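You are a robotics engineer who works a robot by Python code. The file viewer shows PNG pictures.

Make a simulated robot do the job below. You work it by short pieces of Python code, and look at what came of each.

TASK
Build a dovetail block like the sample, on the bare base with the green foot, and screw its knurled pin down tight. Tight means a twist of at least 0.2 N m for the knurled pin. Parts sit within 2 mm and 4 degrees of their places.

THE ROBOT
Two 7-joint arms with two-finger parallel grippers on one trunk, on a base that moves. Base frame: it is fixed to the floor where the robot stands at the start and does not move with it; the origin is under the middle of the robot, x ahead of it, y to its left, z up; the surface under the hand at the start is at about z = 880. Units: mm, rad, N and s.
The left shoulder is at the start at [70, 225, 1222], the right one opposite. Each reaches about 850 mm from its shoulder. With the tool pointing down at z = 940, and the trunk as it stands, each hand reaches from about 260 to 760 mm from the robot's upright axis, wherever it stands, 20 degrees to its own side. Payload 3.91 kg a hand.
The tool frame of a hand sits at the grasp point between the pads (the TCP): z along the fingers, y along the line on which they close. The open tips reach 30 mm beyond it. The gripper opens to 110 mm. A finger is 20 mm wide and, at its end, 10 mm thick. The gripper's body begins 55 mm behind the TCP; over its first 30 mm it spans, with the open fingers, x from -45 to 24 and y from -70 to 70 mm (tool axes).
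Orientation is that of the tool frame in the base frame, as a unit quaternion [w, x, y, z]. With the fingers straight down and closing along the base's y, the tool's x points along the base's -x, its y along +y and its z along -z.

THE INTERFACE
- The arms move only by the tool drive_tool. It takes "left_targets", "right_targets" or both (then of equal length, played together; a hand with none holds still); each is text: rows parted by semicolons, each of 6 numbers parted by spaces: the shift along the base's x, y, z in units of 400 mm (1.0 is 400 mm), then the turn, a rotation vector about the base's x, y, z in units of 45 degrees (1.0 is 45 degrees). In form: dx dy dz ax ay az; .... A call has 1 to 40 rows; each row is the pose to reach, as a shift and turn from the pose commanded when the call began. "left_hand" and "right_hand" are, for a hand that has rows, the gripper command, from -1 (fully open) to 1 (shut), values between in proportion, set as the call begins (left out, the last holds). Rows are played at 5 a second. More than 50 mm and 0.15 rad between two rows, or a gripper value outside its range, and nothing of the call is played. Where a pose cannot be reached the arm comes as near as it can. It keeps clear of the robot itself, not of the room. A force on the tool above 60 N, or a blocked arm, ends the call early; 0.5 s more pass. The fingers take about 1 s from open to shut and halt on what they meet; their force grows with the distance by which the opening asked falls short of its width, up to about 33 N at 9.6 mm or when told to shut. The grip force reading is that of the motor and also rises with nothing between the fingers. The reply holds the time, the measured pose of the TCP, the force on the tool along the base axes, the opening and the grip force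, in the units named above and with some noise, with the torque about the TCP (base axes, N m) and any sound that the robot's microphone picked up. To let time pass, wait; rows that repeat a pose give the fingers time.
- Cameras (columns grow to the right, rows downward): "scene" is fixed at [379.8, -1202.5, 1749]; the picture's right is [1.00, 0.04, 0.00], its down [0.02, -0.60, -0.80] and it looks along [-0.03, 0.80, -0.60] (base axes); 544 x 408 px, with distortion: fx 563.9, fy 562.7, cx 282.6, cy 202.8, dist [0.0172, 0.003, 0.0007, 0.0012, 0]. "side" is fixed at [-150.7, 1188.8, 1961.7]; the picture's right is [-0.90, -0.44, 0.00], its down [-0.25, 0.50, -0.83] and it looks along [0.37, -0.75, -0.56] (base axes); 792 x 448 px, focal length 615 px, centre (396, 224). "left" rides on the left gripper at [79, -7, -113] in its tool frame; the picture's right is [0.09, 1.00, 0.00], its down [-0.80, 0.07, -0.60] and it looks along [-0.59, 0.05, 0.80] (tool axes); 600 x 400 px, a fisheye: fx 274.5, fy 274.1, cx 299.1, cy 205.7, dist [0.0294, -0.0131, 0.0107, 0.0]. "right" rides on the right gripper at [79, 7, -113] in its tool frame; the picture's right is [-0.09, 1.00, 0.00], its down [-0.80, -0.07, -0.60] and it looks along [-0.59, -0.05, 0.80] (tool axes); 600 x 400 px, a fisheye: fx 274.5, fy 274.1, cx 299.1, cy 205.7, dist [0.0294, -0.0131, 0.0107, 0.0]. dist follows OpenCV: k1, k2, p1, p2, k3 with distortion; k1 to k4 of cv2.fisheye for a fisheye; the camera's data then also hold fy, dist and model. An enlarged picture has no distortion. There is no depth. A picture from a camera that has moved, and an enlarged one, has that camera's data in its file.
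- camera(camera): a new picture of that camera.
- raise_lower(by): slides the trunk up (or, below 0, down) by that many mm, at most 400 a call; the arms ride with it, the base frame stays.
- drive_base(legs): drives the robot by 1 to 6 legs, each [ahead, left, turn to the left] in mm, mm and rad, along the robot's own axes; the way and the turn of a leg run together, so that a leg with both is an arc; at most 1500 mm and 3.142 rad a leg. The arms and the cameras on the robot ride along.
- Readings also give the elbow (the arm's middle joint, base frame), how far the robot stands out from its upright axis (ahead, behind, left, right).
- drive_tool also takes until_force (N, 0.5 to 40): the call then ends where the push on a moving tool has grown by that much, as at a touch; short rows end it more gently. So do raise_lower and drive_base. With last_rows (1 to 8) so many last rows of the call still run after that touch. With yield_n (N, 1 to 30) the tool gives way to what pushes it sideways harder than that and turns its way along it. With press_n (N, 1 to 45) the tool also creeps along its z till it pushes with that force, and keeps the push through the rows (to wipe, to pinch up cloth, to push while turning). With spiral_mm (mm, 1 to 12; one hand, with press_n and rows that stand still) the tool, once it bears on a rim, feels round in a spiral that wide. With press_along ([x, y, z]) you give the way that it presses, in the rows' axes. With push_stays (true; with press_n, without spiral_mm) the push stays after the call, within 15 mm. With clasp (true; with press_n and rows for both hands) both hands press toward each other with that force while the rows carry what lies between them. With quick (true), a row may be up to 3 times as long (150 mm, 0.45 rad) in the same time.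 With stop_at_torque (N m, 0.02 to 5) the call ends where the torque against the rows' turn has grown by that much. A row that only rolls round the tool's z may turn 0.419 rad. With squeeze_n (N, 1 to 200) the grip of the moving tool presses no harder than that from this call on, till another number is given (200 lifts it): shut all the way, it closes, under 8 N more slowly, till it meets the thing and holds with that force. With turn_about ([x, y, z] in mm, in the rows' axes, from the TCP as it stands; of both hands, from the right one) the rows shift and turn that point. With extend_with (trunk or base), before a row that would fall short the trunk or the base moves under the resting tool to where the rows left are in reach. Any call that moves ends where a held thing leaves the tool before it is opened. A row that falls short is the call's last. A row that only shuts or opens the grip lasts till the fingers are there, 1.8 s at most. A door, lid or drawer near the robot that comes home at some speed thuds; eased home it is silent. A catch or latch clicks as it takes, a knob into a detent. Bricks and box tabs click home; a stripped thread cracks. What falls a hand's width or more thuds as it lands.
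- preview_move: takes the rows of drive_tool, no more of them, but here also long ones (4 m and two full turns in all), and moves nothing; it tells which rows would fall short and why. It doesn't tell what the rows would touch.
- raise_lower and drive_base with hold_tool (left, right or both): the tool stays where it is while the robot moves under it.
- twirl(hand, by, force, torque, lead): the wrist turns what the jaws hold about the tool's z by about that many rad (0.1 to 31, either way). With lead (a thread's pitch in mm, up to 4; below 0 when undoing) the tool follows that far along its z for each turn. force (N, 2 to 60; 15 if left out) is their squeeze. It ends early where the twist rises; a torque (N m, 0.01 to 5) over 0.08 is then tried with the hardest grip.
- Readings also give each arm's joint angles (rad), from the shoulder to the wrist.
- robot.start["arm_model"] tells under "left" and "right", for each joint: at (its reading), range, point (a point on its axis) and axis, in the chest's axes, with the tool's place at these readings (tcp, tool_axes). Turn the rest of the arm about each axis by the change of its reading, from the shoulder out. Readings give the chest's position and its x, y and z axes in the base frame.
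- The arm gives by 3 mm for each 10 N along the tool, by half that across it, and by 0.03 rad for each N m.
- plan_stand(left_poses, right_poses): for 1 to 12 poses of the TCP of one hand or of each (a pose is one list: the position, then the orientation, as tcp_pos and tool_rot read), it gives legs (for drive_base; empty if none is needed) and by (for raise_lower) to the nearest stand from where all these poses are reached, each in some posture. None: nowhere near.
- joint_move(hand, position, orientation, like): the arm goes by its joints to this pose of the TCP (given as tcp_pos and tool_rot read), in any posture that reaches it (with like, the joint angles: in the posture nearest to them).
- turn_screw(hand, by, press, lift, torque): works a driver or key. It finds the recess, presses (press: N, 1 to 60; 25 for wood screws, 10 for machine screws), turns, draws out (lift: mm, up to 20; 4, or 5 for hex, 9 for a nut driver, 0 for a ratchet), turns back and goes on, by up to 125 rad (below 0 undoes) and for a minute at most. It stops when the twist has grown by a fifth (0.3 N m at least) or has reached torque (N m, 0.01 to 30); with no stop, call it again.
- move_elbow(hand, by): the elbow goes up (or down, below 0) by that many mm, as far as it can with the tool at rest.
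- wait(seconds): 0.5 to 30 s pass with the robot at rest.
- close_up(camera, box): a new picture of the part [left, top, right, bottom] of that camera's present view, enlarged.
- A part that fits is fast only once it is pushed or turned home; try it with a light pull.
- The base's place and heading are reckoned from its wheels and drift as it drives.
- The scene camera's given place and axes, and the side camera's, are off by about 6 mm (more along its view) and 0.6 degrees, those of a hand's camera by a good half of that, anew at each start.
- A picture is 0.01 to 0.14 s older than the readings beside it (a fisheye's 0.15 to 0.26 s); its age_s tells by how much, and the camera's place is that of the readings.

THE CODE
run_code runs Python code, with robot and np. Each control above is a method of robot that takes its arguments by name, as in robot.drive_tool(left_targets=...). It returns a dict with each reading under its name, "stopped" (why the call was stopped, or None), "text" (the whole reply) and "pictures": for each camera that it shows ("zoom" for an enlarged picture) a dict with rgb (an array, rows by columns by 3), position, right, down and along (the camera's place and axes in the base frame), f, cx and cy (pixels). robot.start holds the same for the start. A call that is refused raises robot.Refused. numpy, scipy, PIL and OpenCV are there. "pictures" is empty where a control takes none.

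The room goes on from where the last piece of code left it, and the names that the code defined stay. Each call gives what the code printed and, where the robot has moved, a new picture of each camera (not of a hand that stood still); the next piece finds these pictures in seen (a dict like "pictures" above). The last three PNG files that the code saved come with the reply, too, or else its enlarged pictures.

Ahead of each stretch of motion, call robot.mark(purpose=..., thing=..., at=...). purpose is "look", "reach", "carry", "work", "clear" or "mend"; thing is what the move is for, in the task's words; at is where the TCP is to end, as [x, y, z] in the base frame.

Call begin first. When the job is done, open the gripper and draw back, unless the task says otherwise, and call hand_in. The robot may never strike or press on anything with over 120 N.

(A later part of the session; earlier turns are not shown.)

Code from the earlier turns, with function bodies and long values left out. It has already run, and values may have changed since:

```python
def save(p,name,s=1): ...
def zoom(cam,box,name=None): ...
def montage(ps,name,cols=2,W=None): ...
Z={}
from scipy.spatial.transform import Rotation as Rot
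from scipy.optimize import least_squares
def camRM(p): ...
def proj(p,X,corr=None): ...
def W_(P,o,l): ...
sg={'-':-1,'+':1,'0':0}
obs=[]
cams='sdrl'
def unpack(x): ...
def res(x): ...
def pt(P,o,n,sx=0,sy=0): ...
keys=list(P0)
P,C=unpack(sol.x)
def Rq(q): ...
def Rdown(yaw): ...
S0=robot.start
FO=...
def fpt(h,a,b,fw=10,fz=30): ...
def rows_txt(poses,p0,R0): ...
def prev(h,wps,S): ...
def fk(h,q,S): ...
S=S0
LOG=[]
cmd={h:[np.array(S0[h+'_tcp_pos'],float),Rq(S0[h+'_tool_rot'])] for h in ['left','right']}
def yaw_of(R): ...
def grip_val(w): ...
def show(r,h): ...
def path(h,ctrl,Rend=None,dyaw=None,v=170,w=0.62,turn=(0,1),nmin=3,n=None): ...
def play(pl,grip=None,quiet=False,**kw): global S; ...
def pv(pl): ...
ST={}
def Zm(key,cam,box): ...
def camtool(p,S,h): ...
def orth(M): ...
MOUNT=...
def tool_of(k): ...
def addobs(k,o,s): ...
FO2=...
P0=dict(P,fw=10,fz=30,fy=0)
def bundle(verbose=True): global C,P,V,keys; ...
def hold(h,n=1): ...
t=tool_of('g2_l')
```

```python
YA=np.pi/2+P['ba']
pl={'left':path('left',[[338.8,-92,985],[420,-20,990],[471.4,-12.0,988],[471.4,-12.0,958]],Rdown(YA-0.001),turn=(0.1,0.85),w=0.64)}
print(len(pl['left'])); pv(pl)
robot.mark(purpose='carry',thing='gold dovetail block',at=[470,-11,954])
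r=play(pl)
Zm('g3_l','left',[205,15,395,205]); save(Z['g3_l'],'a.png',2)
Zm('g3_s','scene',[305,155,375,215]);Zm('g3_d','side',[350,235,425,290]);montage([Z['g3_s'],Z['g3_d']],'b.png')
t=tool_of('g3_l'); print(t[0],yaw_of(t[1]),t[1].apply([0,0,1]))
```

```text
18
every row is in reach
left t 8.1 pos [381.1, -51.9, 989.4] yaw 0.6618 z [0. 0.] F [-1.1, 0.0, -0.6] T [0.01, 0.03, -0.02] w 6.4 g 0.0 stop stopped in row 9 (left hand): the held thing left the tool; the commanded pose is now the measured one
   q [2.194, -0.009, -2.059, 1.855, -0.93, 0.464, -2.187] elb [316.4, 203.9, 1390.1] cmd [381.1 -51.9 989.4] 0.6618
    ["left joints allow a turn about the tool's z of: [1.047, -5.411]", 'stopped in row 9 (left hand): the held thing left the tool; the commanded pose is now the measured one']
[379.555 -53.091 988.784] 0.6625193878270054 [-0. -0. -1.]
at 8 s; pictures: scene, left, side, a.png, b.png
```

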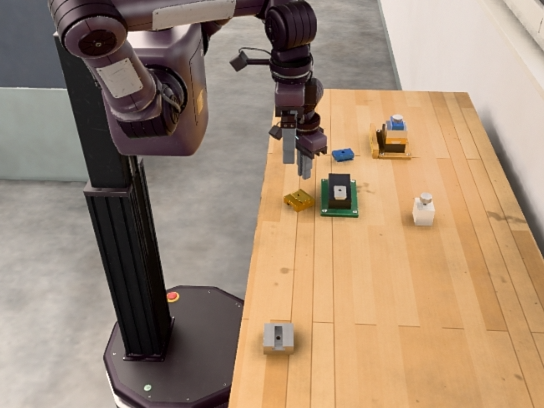

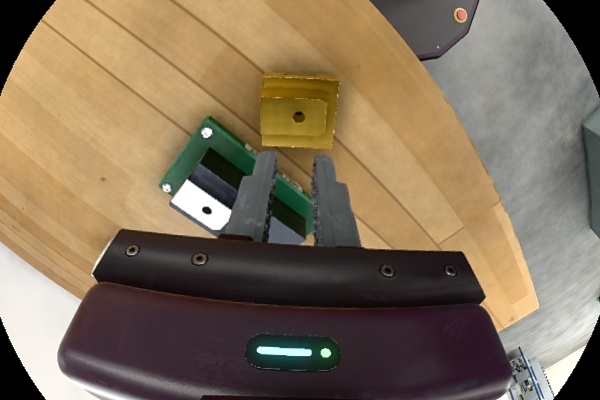

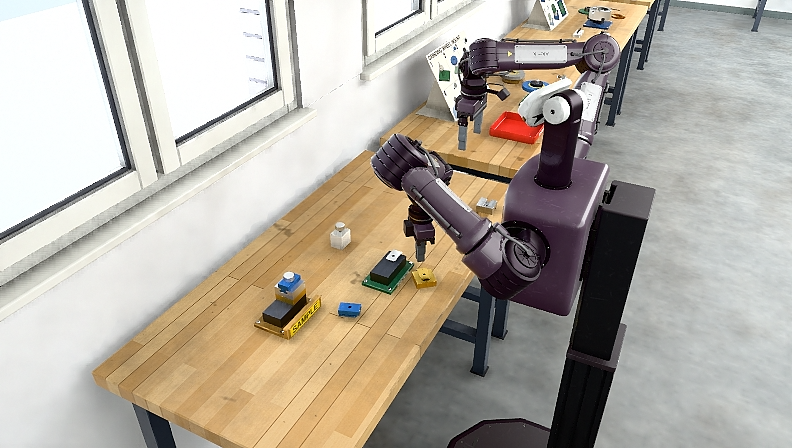

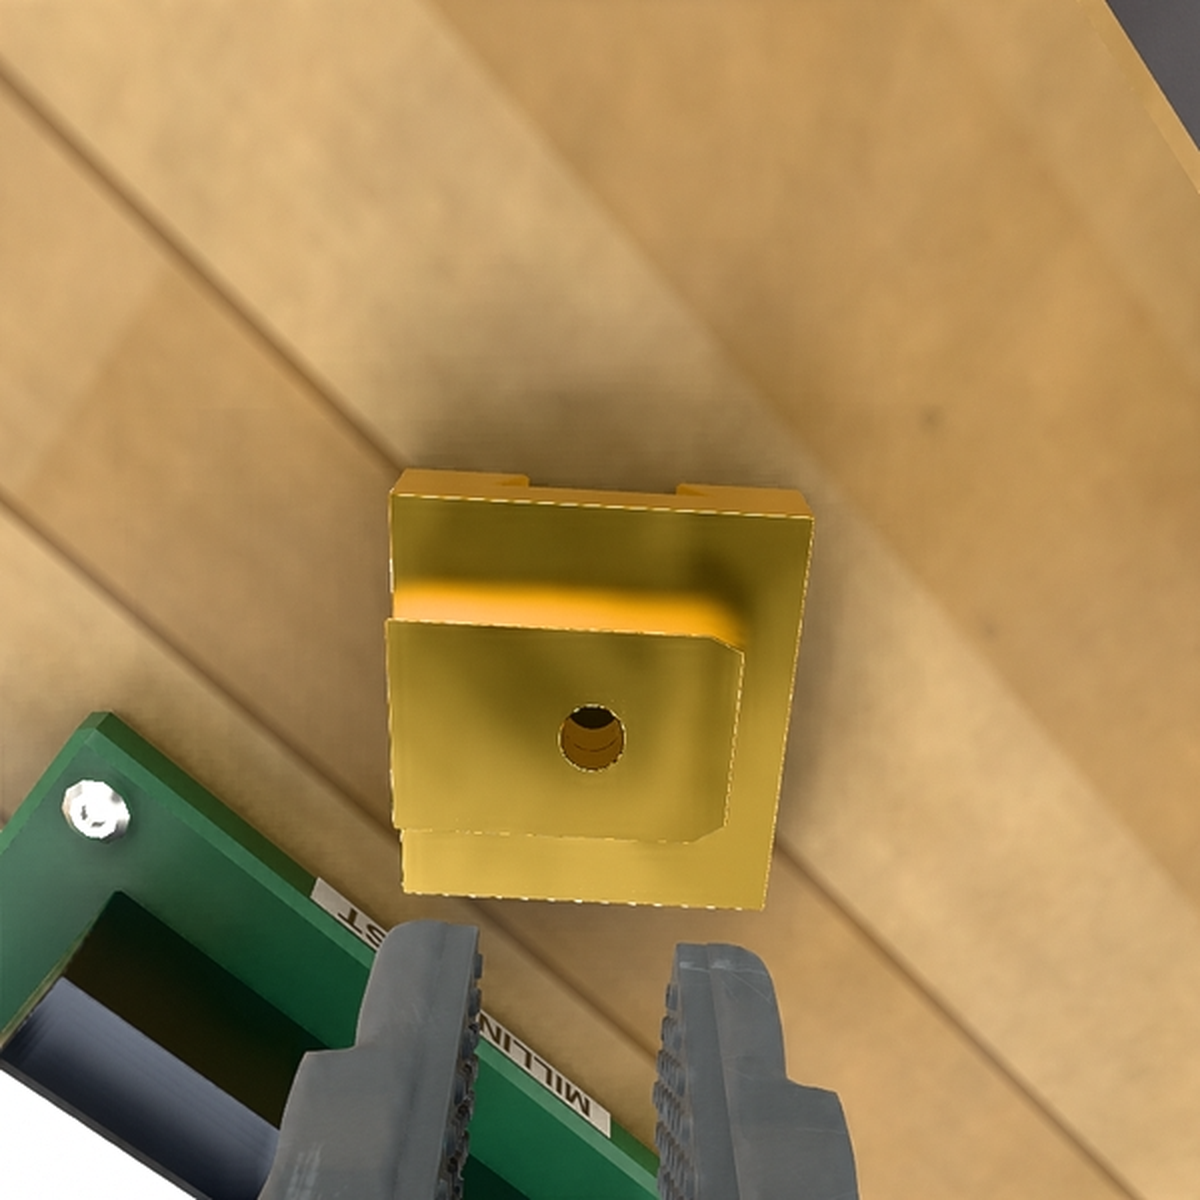

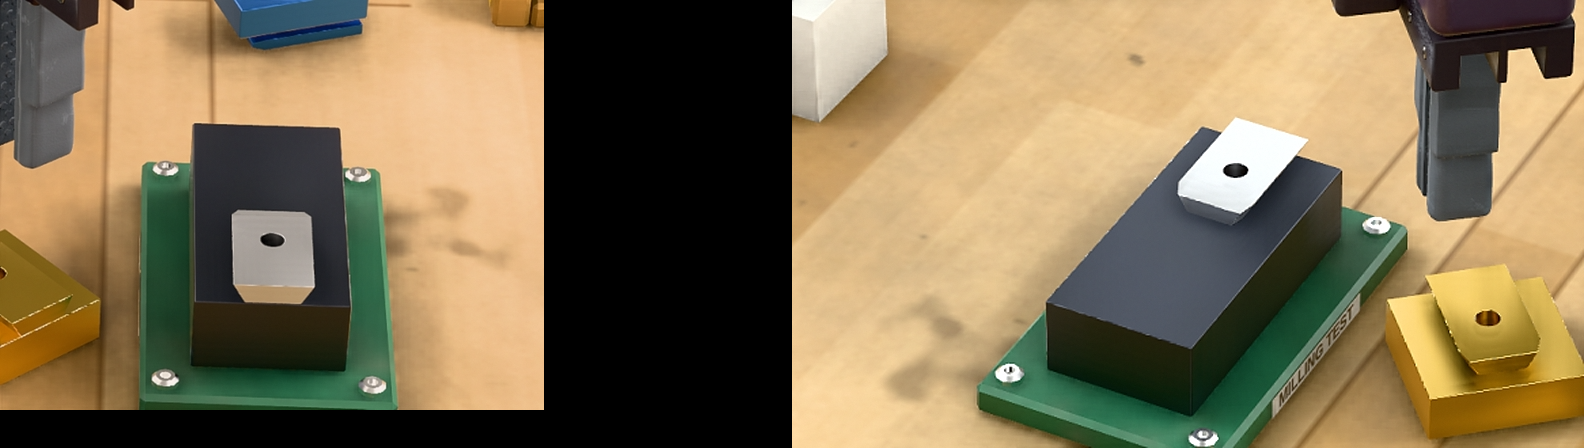

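```python
Zm('g4_l','left',[248,60,352,164]);Zm('b4_l','left',[150,110,290,250]);Zm('g4_s','scene',[274,182,324,220]);Zm('g4_d','side',[400,260,450,296])
montage([Z[k] for k in ['g4_l','b4_l','g4_s','g4_d']],'a.png')
t=tool_of('g4_l'); print(t[0],yaw_of(t[1]),t[1].apply([0,0,1]),Z['g4_l']['age_s'])
print(LOG[-1]['text'])
```

```text
[379.555 -53.091 988.784] 0.6625193878270054 [-0. -0. -1.] 0.188
time_s: 8.1
left_tcp_pos: [381.1, -51.9, 989.4]
left_tool_rot: [0.0, -0.325, 0.946, 0.0]
left_contact_force: [-1.1, 0.0, -0.6]
left_torque: [0.01, 0.03, -0.02]
left_width: 6.4
left_grasp_force: 0.0
left_joint angles: [2.194, -0.009, -2.059, 1.855, -0.93, 0.464, -2.187]
left_elbow: [316.4, 203.9, 1390.1]
right_tcp_pos: [352.6, -315.5, 1236.2]
right_tool_rot: [-0.001, 0.0, 1.0, 0.002]
right_contact_force: [0.3, -0.4, -0.7]
right_torque: [0.0, 0.04, 0.01]
right_width: 109.9
right_grasp_force: 0.0
right_joint angles: [0.113, 2.491, 0.365, 2.019, -1.464, 1.018, 2.208]
right_elbow: [59.3, -402.9, 1464.8]
left joints allow a turn about the tool's z of: [1.047, -5.411]
trunk travel left (down, up): [-717.0, 223.0]
robot x, y, heading: [-1.1, 2.0, -0.004]
stands out: [434.0, 265.0, 287.0, 482.0]
chest position: [4.2, -2.0, 1221.7]
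chest axes: [[1.0, 0.0, -0.0033], [0.0, 1.0, 0.0015], [0.0033, -0.0015, 1.0]]
stopped in row 9 (left hand): the held thing left the tool; the commanded pose is now the measured one
at 8 s; pictures: a.png
```

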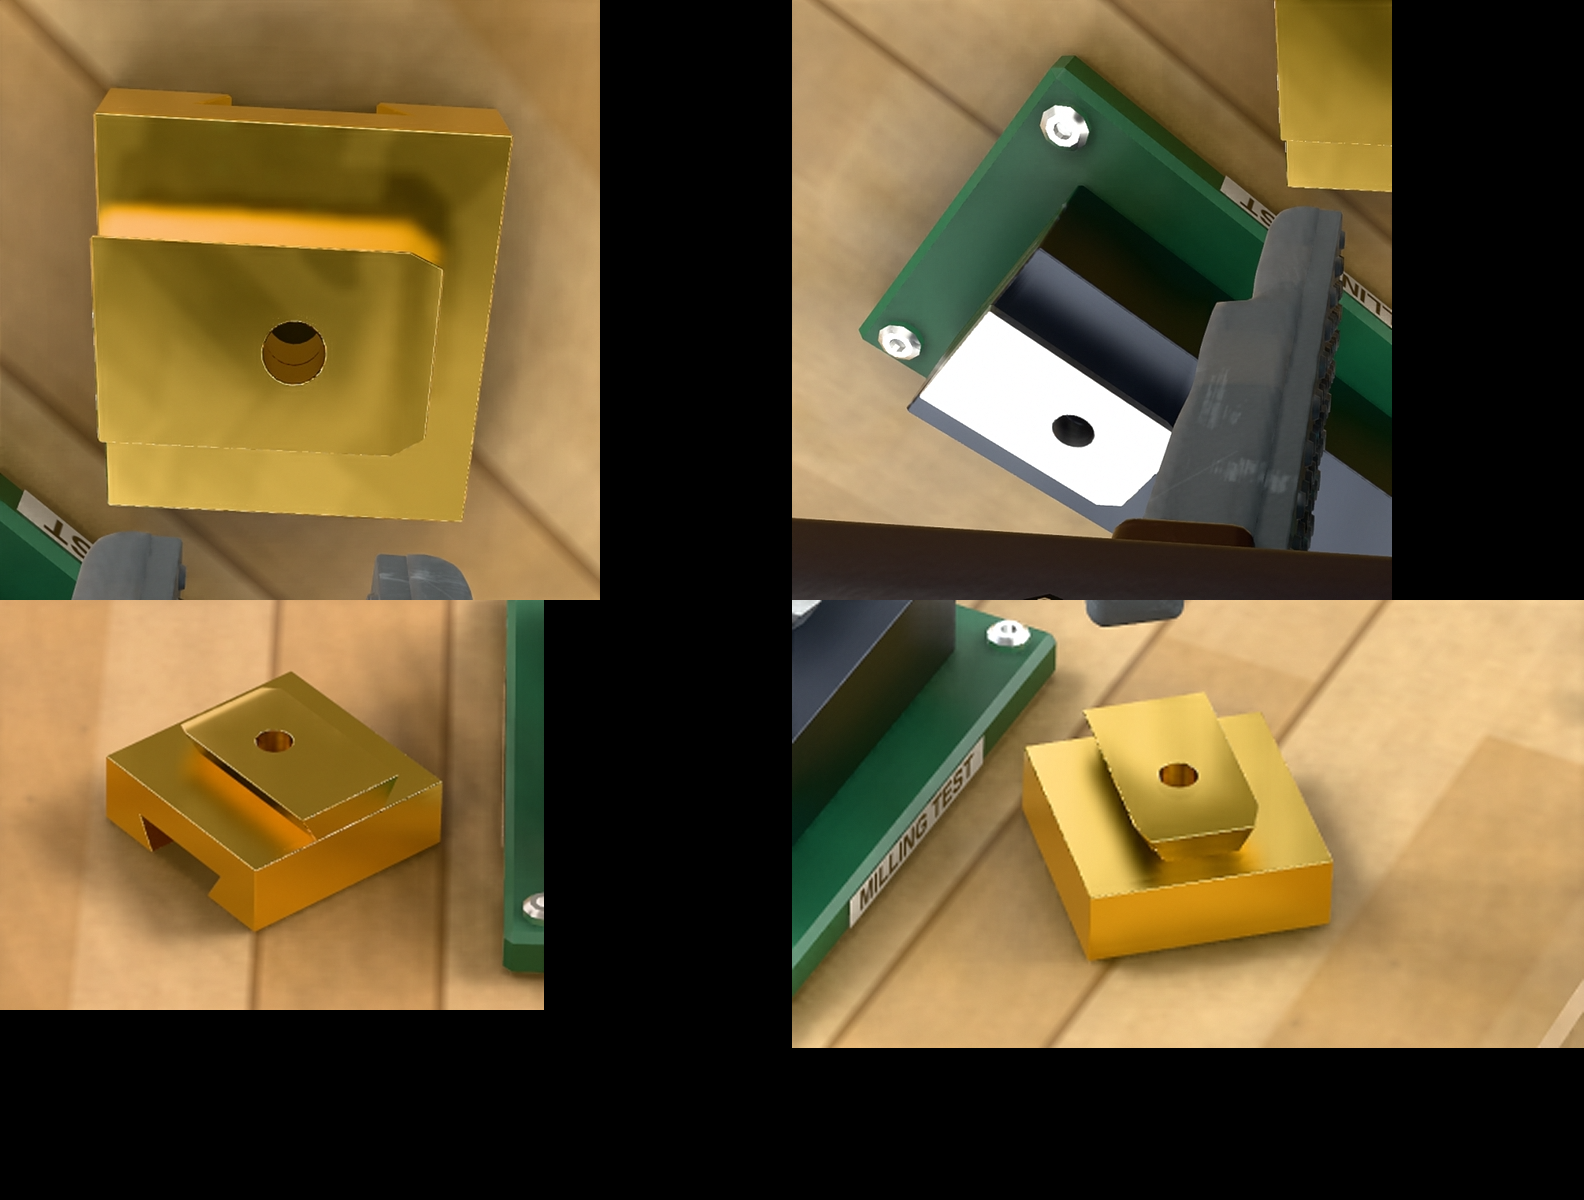

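```python
_pt2=pt
def pt(P,o,n,sx=0,sy=0):
    if o=='G': return _pt2(dict(P,gx=P['Gx'],gy=P['Gy'],ga=P['Ga']),'g',n,sx,sy)
    return _pt2(P,o,n,sx,sy)
P0=dict(P,Gx=370,Gy=-60,Ga=0.6)
addobs('g4_l','G',"t-- 95 113;t-+ 512 137;t++ 462 521;t+- 108 504;b-- 108 88;b-+ 501 110;tt-- 91 236;tt+- 100 441;h00 294 353")
addobs('b4_l','b',"bt-- 247 247;bt+- 115 408;bb-- 288 185;tt-- 199 311;tt+- 128 397;h00 281 430.5")
addobs('g4_s','G',"t-- 254 270;t-+ 106 157;t++ 291 71;t+- 442 182;b-- 254 332;b-+ 107 218;b+- 440 242;tt-- 303 221;tt+- 398 176;h00 274.5 141")
addobs('g4_d','G',"t++ 298 297;t-+ 541 262;t-- 469 112;t+- 233 146;b++ 298 361;b-+ 538 324;b+- 231 208;tt+- 292 110;tt-- 411 92;h00 386.5 175")
sol=bundle()
```

```text
zt 880.4326 ± 1.155 | W 54.9336 ± 0.149 | Lb 85.2982 ± 0.2 | zf 12.7851 ± 0.171 | hb 28.523 ± 0.153 | th 8.0176 ± 0.081 | tw 14.1568 ± 0.052 | hg 17.7669 ± 0.09 | hs 24.1124 ± 0.124 | bw 15.6483 ± 0.047 | bh 12.9219 ± 0.084 | bl 27.5384 ± 0.067 | bt 10.295 ± 0.154 | sw 7.4271 ± 0.098 | Tw 12.243 ± 0.105 | Td 10.4049 ± 0.205 | Tl 4.5379 ± 0.253 | bx 468.8476 ± 0.672 | by -68.7064 ± 0.405 | ba -0.0179 ± 0.002 | gx 337.22 ± 0.562 | gy -91.4392 ± 0.364 | ga -0.156 ± 0.002 | sx 338.4467 ± 0.737 | sy -500.6404 ± 0.797 | sa 0.0413 ± 0.002 | ux 486.7973 ± 0.751 | uy 149.5143 ± 0.649 | ua 0.3272 ± 0.002 | mx 633.3387 ± 0.954 | my 197.9334 ± 0.805 | ma -0.0173 ± 0.002 | px 667.8824 ± 0.961 | py -112.4193 ± 0.596 | pa -0.0136 ± 0.004 | pw 19.7304 ± 0.097 | ph 45.1307 ± 0.202 | pz 69.8325 ± 0.303 | pdx -0.0077 ± 0.226 | pdy 0.0606 ± 0.309 | mz 110.3058 ± 0.38 | pl 24.7308 ± 0.141 | dWs 0.4275 ± 0.132 | dWg 0.4771 ± 0.116 | fw 9.609 ± 0.096 | fz 29.6464 ± 0.481 | fy 0.6156 ± 0.266 | Gx 369.0675 ± 0.581 | Gy -60.1472 ± 0.384 | Ga 0.6979 ± 0.002 | 
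{'s': [0.3977, 3.1219, 12.6899, -0.0011, 0.0071, -0.0014], 'd': [-3.6262, -0.136, 3.24, -0.0064, -0.0066, 0.0035], 'r': [-1.8074, 1.7533, -3.0216, -0.0072, 0.0051, -0.0014], 'l': [3.5201, -0.8563, 3.8022, 0.0057, 0.0062, 0.0016]}
{('l', 0.0): [-0.4827, -0.8338, -0.3478, -0.0005, 0.0012, 0.0001], ('l', 3.2): [0.3148, -0.0058, -0.3734, -0.0008, -0.0001, -0.0008], ('l', 8.1): [-0.0021, 0.1981, 0.8373, 0.0014, 0.0003, 0.0011], ('r', 0.0): [-0.2107, 0.737, -0.1783, -0.0004, 0.0007, 0.0002]}
0.7835112914753974 3.0622925425755056
at 8 s; pictures: none, as the robot has not moved
```

```python
cmd['left']=[np.array([380.4,-52.5,988.9]),Rdown(0.662)]
robot.mark(purpose='mend',thing='gold dovetail block that slipped out',at=[369,-60,912])
r=play({'left':path('left',[[369.1,-60.1,975],[369.1,-60.1,944]],Rdown(0.698),n=6)},{'left':grip_val(74)})
Zm('g5_l','left',[230,90,370,230]); save(Z['g5_l'],'a.png',1.5)
t=tool_of('g5_l'); print(t[0],yaw_of(t[1]),t[1].apply([0,0,1]))
print(1.5*proj(Z['g5_l'],[pt(P,'G','t',a,b) for a,b in [(-1,-1),(-1,1),(1,1),(1,-1)]],C['l']))
```

```text
left t 9.7 pos [369.5, -60.4, 942.7] yaw 0.6979 z [0.001 0.003] F [-1.0, 0.2, 0.3] T [-0.02, 0.01, 0.02] w 73.0 g 0.1 stop None
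   q [2.094, -0.068, -2.1, 1.84, -0.901, 0.363, -2.124] elb [331.7, 186.5, 1359.7] cmd [369.1 -60.1 944. ] 0.6980
    ["left joints allow a turn about the tool's z of: [1.047, -5.236]"]
[367.988 -60.418 941.553] 0.698105501288307 [-0.001  0.    -1.   ]
[[139.727 176.898]
 [728.147 228.029]
 [636.963 704.171]
 [152.643 668.924]]
at 10 s; pictures: scene, left, side, a.png
```

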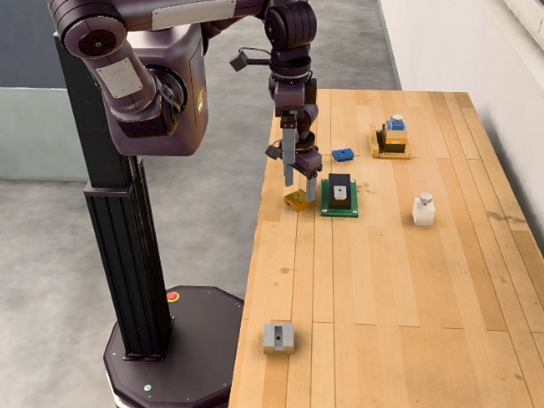

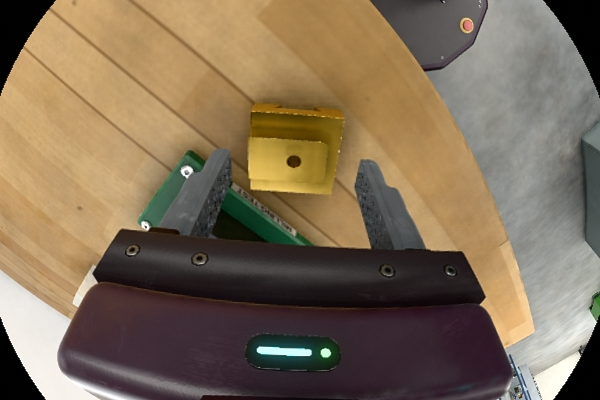

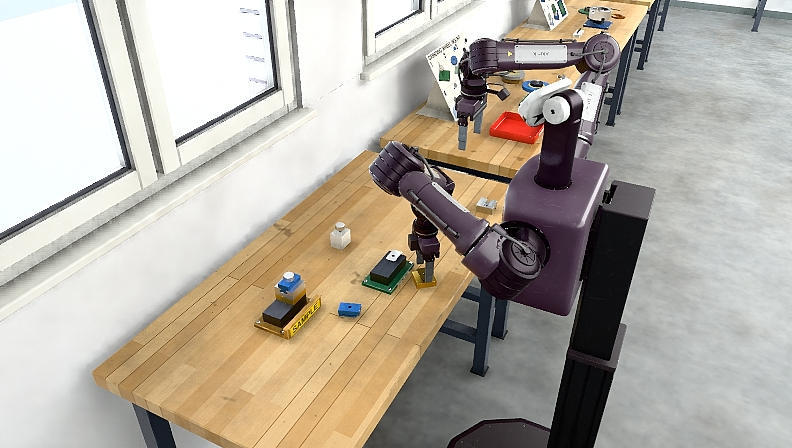

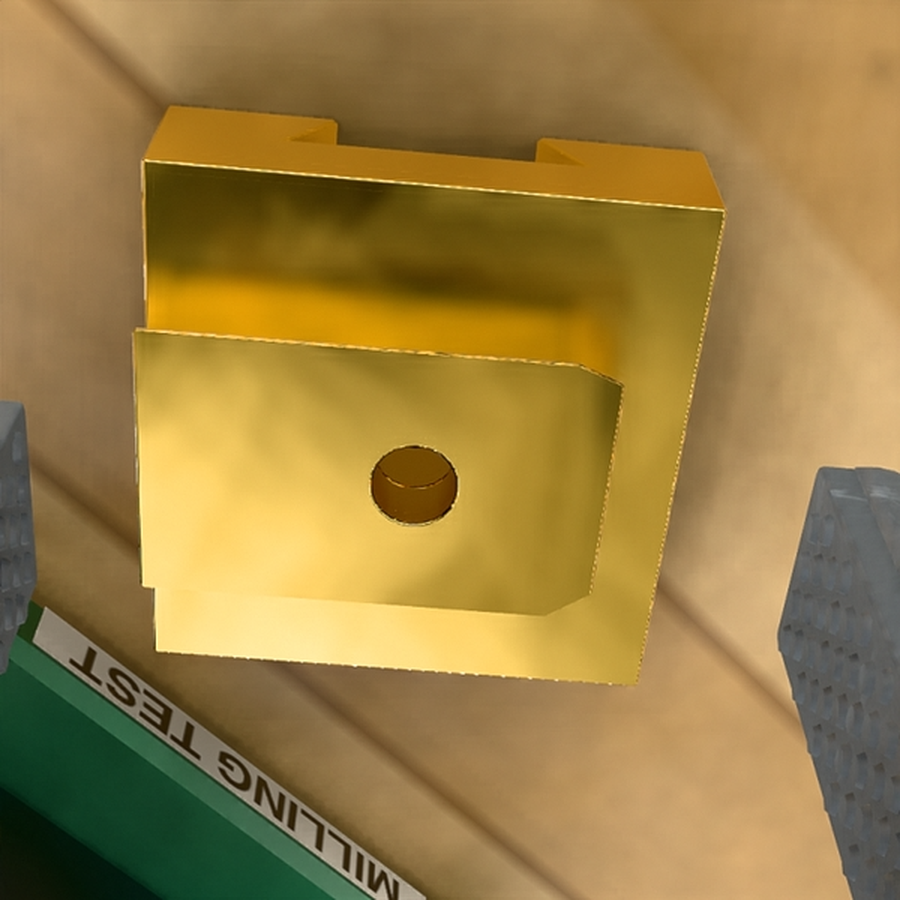

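```python
def local(o,n,a,b):
    Q=dict(P); Q.update({o+'x':0,o+'y':0,o+'a':0,'zt':0}); return pt(Q,o,n,a,b)
def parse(o,s,sc=1):
    L=[];U=[]
    for e in s.split(';'):
        n,u,v=e.split(); L.append(local(o,n[:-2],sg[n[-2]],sg[n[-1]])); U.append([(float(u)+.5)/sc-.5,(float(v)+.5)/sc-.5])
    return np.array(L),np.array(U)
def pnp(k,L,U,x0,level=False):
    def f(x):
        R=Rot.from_rotvec([0,0,0] if level else [x[4],x[5],0])*Rot.from_euler('z',x[3]); return (proj(Z[k],R.apply(L)+x[:3],C[k[-1]])-U).ravel()
    s=least_squares(f,np.r_[x0,[] if level else [0,0]],x_scale='jac'); return s.x,np.std(s.fun)
def intool(k,x):
    t,R=tool_of(k); y=yaw_of(R); return np.r_[Rot.from_euler('z',-y).apply(x[:3]-t),(x[3]-y+np.pi)%(2*np.pi)-np.pi,x[4:]]
for k,s,x0 in [('g5_l',"t-- 143 159;t-+ 726 210;t++ 638 685;t+- 156 651;b-- 168 105;b-+ 705 152;tt-- 133 328;tt+- 142 586;h00 414.5 485.5",[369,-60,880,.7]),
               ('g2_l',"t-- 113 169;t-+ 760 223;t++ 656 712;t+- 137 676;b-- 147 99;b-+ 733 149;tt-- 104 355;tt+- 118 621;h00 414.5 518",[337,-91,880,-.15])]:
    for lv in (True,False):
        x,e=pnp(k,*parse('g',s,1.5),x0,lv); print(k,x,round(e,2),intool(k,x))
```

```text
g5_l [368.266 -60.842 878.219   0.699] 0.49 [ -0.06   -0.504 -63.334   0.001]
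g5_l [368.252 -60.819 878.213   0.7     0.001   0.001] 0.48 [ -0.056  -0.477 -63.34    0.002   0.001   0.001]
g2_l [335.791 -91.023 879.644  -0.158] 0.47 [  0.593  -0.017 -34.029   0.002]
g2_l [335.829 -90.99  879.634  -0.157   0.002  -0.002] 0.44 [  0.625   0.021 -34.039   0.003   0.002  -0.002]
at 10 s; pictures: none, as the robot has not moved
```

```python
def rel(h,d,dyaw=0,**k): return path(h,[cmd[h][0]+np.array(d,float)],Rot.from_euler('z',dyaw)*cmd[h][1],**k)
r=play({'left':rel('left',[0.3,-0.4,-31.7],v=70)})
r=play({'left':hold('left')},{'left':1})
Zm('g6_l','left',[225,105,375,255])
r=play({'left':rel('left',[0,0,10],v=40)})
Zm('g7_l','left',[225,105,375,255]); montage([Z['g6_l'],Z['g7_l']],'a.png')
```

```text
left t 10.9 pos [368.5, -60.7, 910.8] yaw 0.6979 z [0.001 0.003] F [0.0, 0.8, 0.7] T [-0.01, -0.01, 0.01] w 73.0 g 0.0 stop None
   q [2.028, -0.103, -2.147, 1.808, -0.871, 0.304, -2.129] elb [339.2, 175.3, 1344.0] cmd [369.4 -60.5 912.3] 0.6980
    ["left joints allow a turn about the tool's z of: [1.047, -5.236]"]
left t 12.2 pos [369.5, -59.2, 911.4] yaw 0.6979 z [-0.001  0.004] F [-1.0, 1.8, 1.2] T [-0.13, -0.01, 0.01] w 55.8 g 32.6 stop None
   q [2.026, -0.103, -2.149, 1.806, -0.871, 0.305, -2.131] elb [342.3, 177.9, 1346.1] cmd [369.4 -60.5 912.3] 0.6980
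    ["left joints allow a turn about the tool's z of: [1.047, -5.236]"]
left t 13.3 pos [370.7, -61.6, 922.2] yaw 0.6979 z [-0.001  0.004] F [0.4, 0.3, -5.8] T [-0.01, -0.03, -0.02] w 55.8 g 33.4 stop None
   q [2.051, -0.093, -2.129, 1.819, -0.885, 0.326, -2.128] elb [338.9, 178.5, 1351.8] cmd [369.4 -60.5 922.3] 0.6980
    ["left joints allow a turn about the tool's z of: [1.047, -5.236]"]
at 13 s; pictures: scene, left, side, a.png
```

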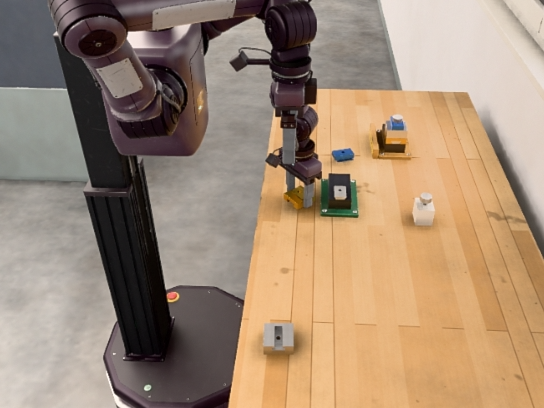

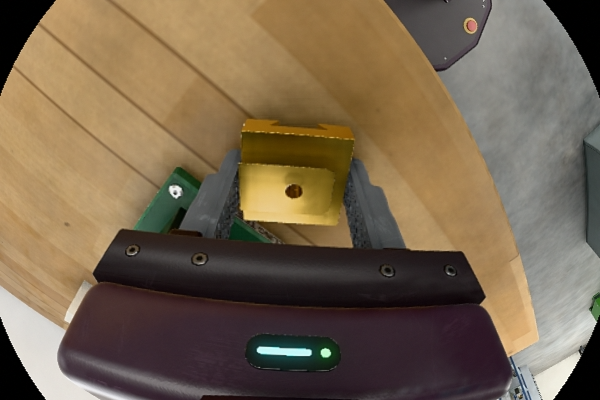

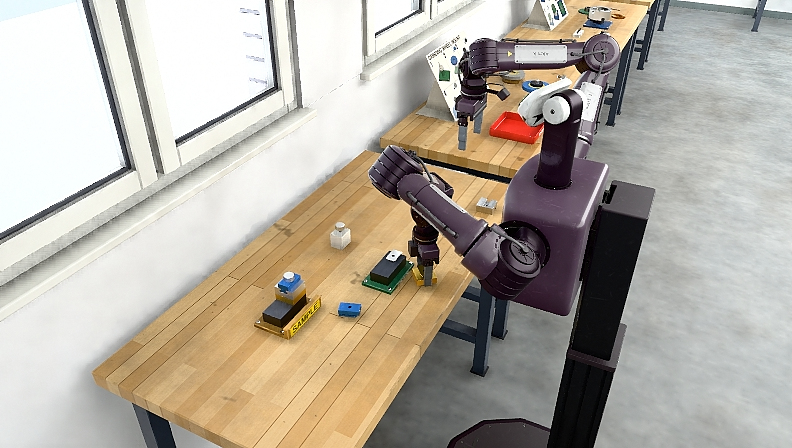

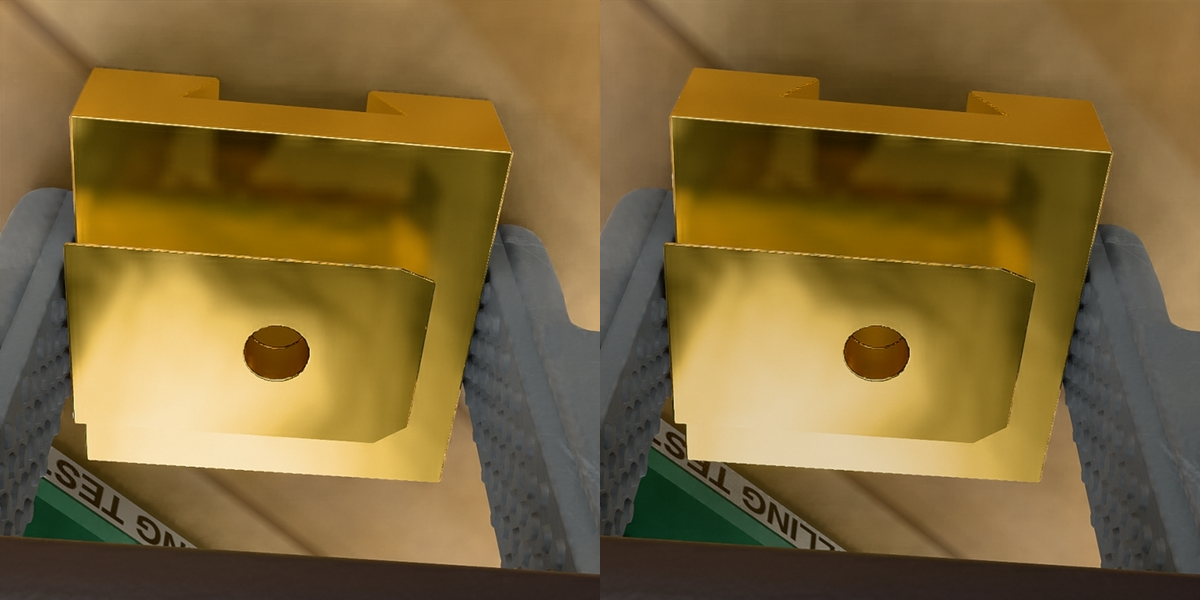

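```python
YA=np.pi/2+P['ba']
pl={'left':path('left',[[370,-56,966],[425,-12,968],[469.9,-11.7,968],[469.9,-11.7,957.5]],Rdown(YA-0.001),turn=(0.1,0.8),w=0.42,v=75)}
print(len(pl['left']),[ (p.round(0).tolist(),round(yaw_of(R),2)) for p,R in pl['left']])
robot.mark(purpose='carry',thing='gold dovetail block',at=[470,-11.7,953.5])
r=play(pl)
Zm('g8_l','left',[205,15,395,205]); save(Z['g8_l'],'a.png',2)
Zm('g8_s','scene',[305,155,375,215]);Zm('g8_d','side',[350,235,425,290]);montage([Z['g8_s'],Z['g8_d']],'b.png')
t=tool_of('g8_l'); print(t[0],yaw_of(t[1]),t[1].apply([0,0,1]))
```

```text
16 [([370.0, -60.0, 927.0], np.float64(0.7)), ([370.0, -58.0, 936.0], np.float64(0.7)), ([374.0, -55.0, 949.0], np.float64(0.77)), ([378.0, -50.0, 957.0], np.float64(0.85)), ([384.0, -46.0, 963.0], np.float64(0.93)), ([389.0, -41.0, 966.0], np.float64(1.01)), ([395.0, -36.0, 967.0], np.float64(1.09)), ([402.0, -31.0, 967.0], np.float64(1.17)), ([408.0, -26.0, 967.0], np.float64(1.25)), ([415.0, -22.0, 968.0], np.float64(1.33)), ([423.0, -18.0, 968.0], np.float64(1.41)), ([433.0, -14.0, 968.0], np.float64(1.49)), ([446.0, -12.0, 968.0], np.float64(1.55)), ([461.0, -12.0, 967.0], np.float64(1.55)), ([469.0, -12.0, 962.0], np.float64(1.55)), ([470.0, -12.0, 958.0], np.float64(1.55))]
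left t 16.8 pos [470.6, -11.7, 955.1] yaw 1.5482 z [0.003 0.006] F [0.4, -0.2, -4.3] T [-0.02, -0.02, 0.01] w 55.8 g 33.0 stop None
   q [2.007, 0.073, -2.117, 1.606, -1.047, 0.41, -1.642] elb [347.8, 229.5, 1335.5] cmd [469.9 -11.7 957.5] 1.5519
    ["left joints allow a turn about the tool's z of: [1.745, -4.712]"]
[469.017 -11.33  955.423] 1.5493784830351924 [ 0.003  0.003 -1.   ]
at 17 s; pictures: scene, left, side, a.png, b.png
```

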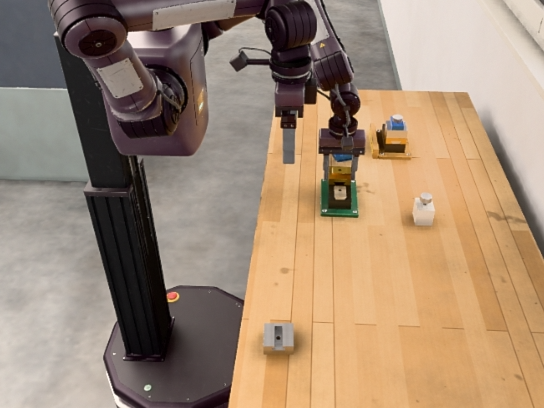

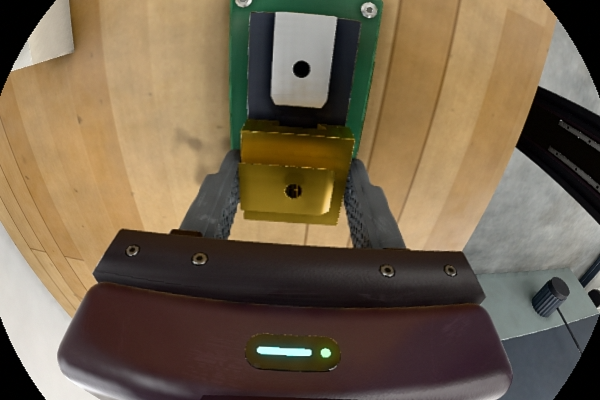

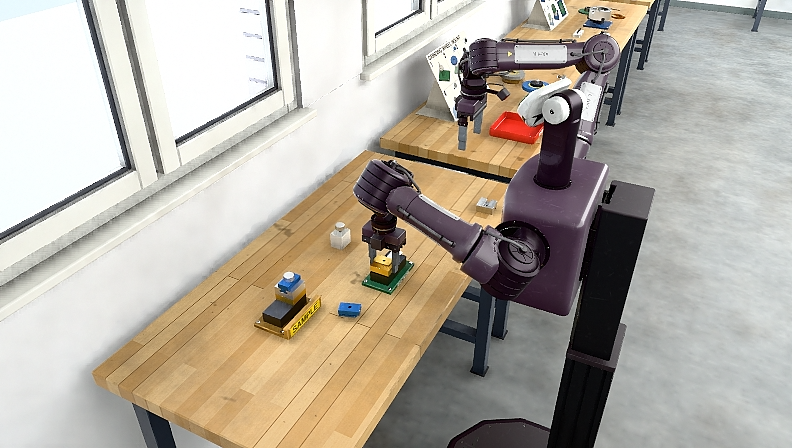

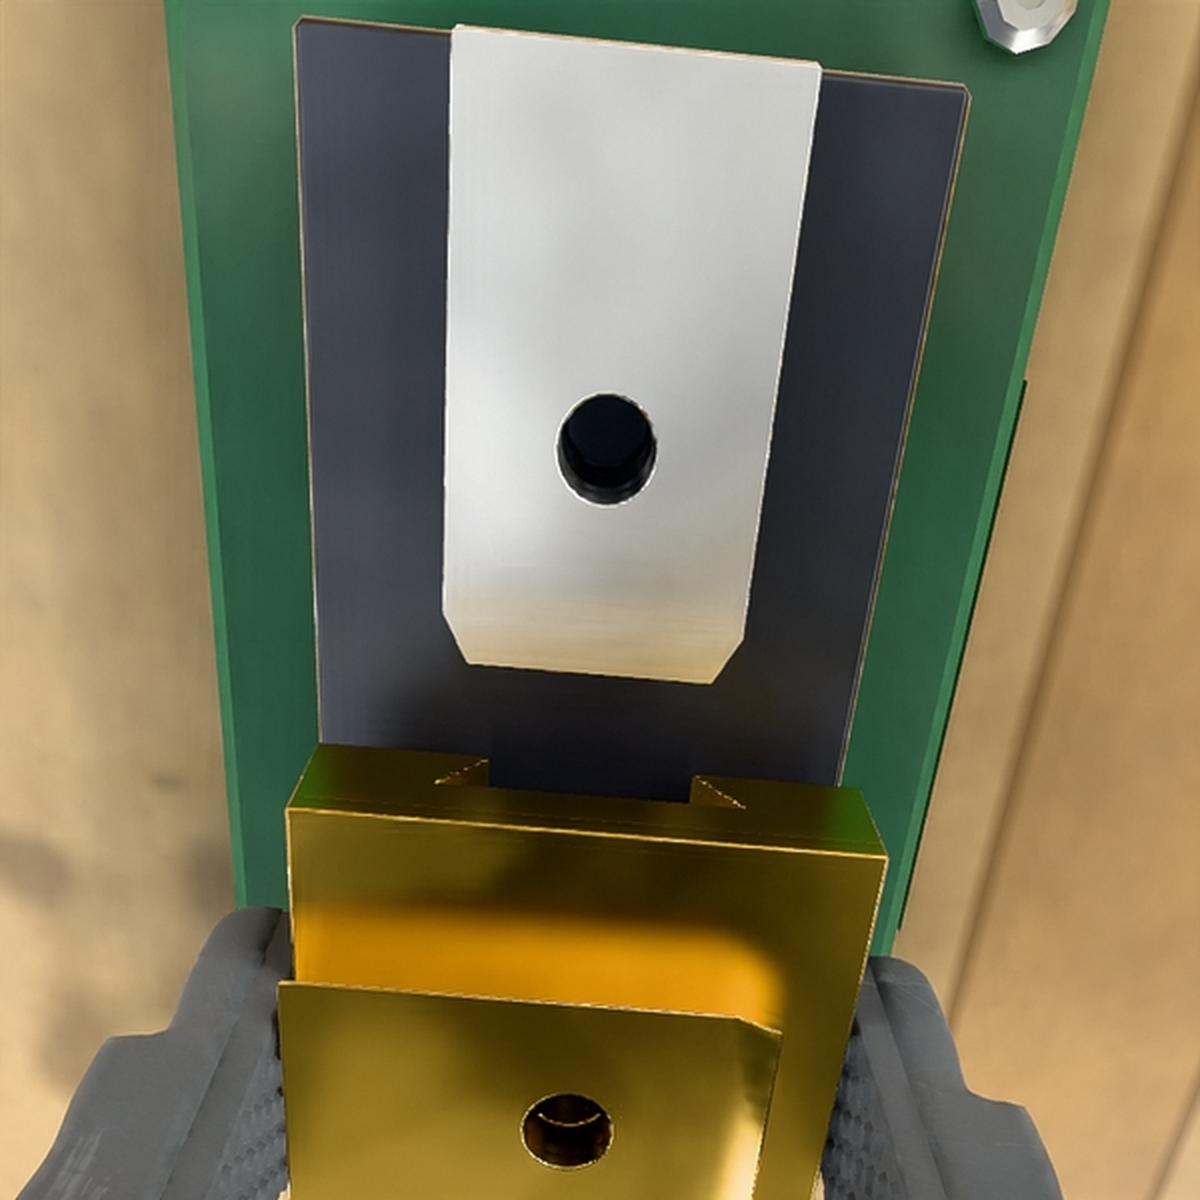

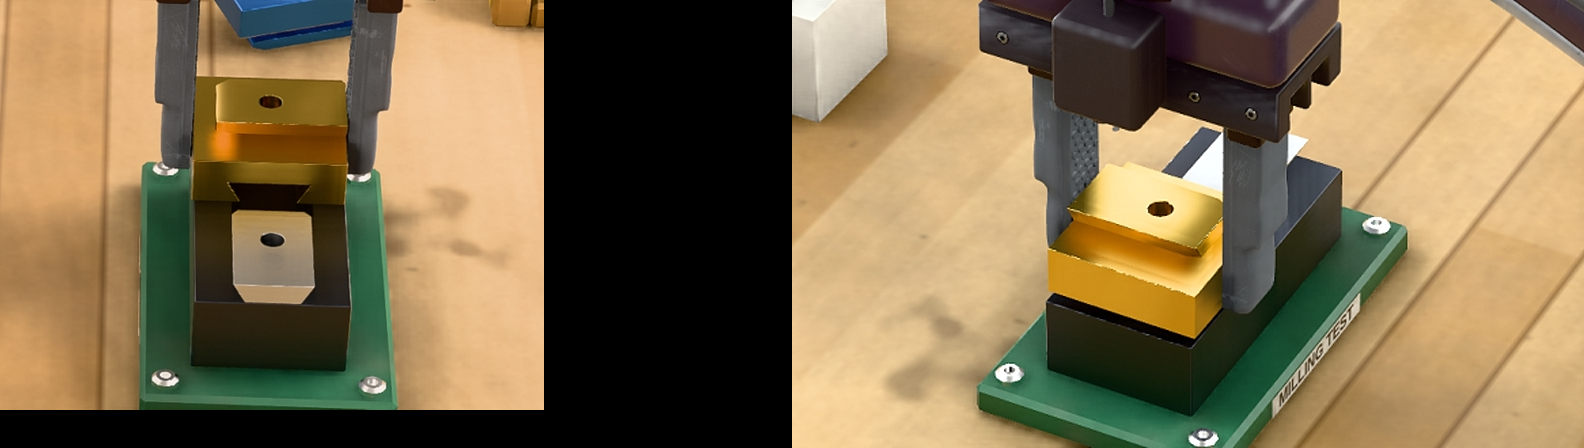

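```python
def ray(k,u,v,sc=1):
    p=Z[k]; c=C[k[-1]]; u=(u+.5)/sc-.5; v=(v+.5)/sc-.5; M=camRM(p)
    d=Rot.from_rotvec(c[3:]).inv().apply([(u-p['cx'])/p['f'],(v-p['cy'])/p['f'],1]); return p['position']+M.T@c[:3], M.T@d
def onz(k,u,v,z,sc=1):
    o,d=ray(k,u,v,sc); return o+d*(z-o[2])/d[2]
def inframe(X,x): return Rot.from_euler('z',-x[3]).apply(np.array(X)-x[:3])
xb,e=pnp('g8_l',*parse('b',"tt+- 452 25;tt-- 822 61;h00 607 450;bt+- 297 19;bt-- 968 87",2),[469,-68,880,0],True); print(xb,e)
xg,e=pnp('g8_l',*parse('g',"t-- 287 808;t-+ 888 857;b-- 319 743;b-+ 862 790;tt-- 279 981;h00 567 1131",2),[469,-11,924,1.55]); print(xg,e,intool('g8_l',xg))
x7,e=pnp('g7_l',*parse('g',"t-- 71 115;t-+ 512 153;t++ 440 482;t+- 87 459;b-- 94 67;b-+ 493 101;tt-- 64 242;tt+- 75 423;h00 276.5 352.5"),[369,-60,890,.7]); print(e,intool('g7_l',x7))
print('gold in base',inframe(xg[:3],xb)-[0,0,P['zf']+P['hb']],xg[3]-xb[3]-np.pi/2)
zt=xb[2]+P['zf']+P['hb']+P['th']
for u,v in [(443,612),(468,662),(713,684),(744,639),(556,450),(658,450)]: print(inframe(onz('g8_l',u,v,zt,2),xb))
for u,v in [(316,700),(852,740)]: print(inframe(onz('g8_l',u,v,zt-P['th'],2),xb))
```

```text
[468.991 -68.247 876.907  -0.014] 0.9059526122717424
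[469.004 -11.281 924.497   1.552   0.01    0.002] 0.32936189453112874 [  0.049   0.014 -30.926   0.003   0.01    0.002]
0.7025839195695351 [ -0.186   0.19  -30.938   0.001   0.005   0.003]
gold in base [-0.807 56.961  6.281] -0.004282687570934307
[14.327 14.962 49.326]
[11.865 19.352 49.326]
[-11.913  19.514  49.326]
[-14.314  15.114  49.326]
[ 4.529  0.529 49.326]
[-4.462 -0.184 49.326]
[28.084 26.769 41.308]
[-27.984  26.395  41.308]
at 17 s; pictures: none, as the robot has not moved
```

```python
BA=-0.016; ex=np.array([np.cos(BA),np.sin(BA),0]); ey=np.array([-np.sin(BA),np.cos(BA),0]); ez=np.array([0,0,1.])
r=play({'left':rel('left',0.8*ex-4*ey-4.3*ez,0.004,n=3)+[]})
Zm('g9_l','left',[205,15,395,205]); save(Z['g9_l'],'a.png',2)
Zm('g9_s','scene',[315,165,365,205]);Zm('g9_d','side',[360,245,410,285]);montage([Z['g9_s'],Z['g9_d']],'b.png')
```

```text
left t 17.8 pos [470.7, -16.1, 952.8] yaw 1.5552 z [0.002 0.007] F [-0.2, -0.1, -4.1] T [0.0, -0.05, -0.04] w 55.8 g 33.9 stop None
   q [1.997, 0.058, -2.117, 1.587, -1.047, 0.41, -1.634] elb [348.2, 225.3, 1338.1] cmd [470.64 -15.71 953.2 ] 1.5559
    ["left joints allow a turn about the tool's z of: [1.745, -4.712]"]
at 18 s; pictures: scene, left, side, a.png, b.png
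```

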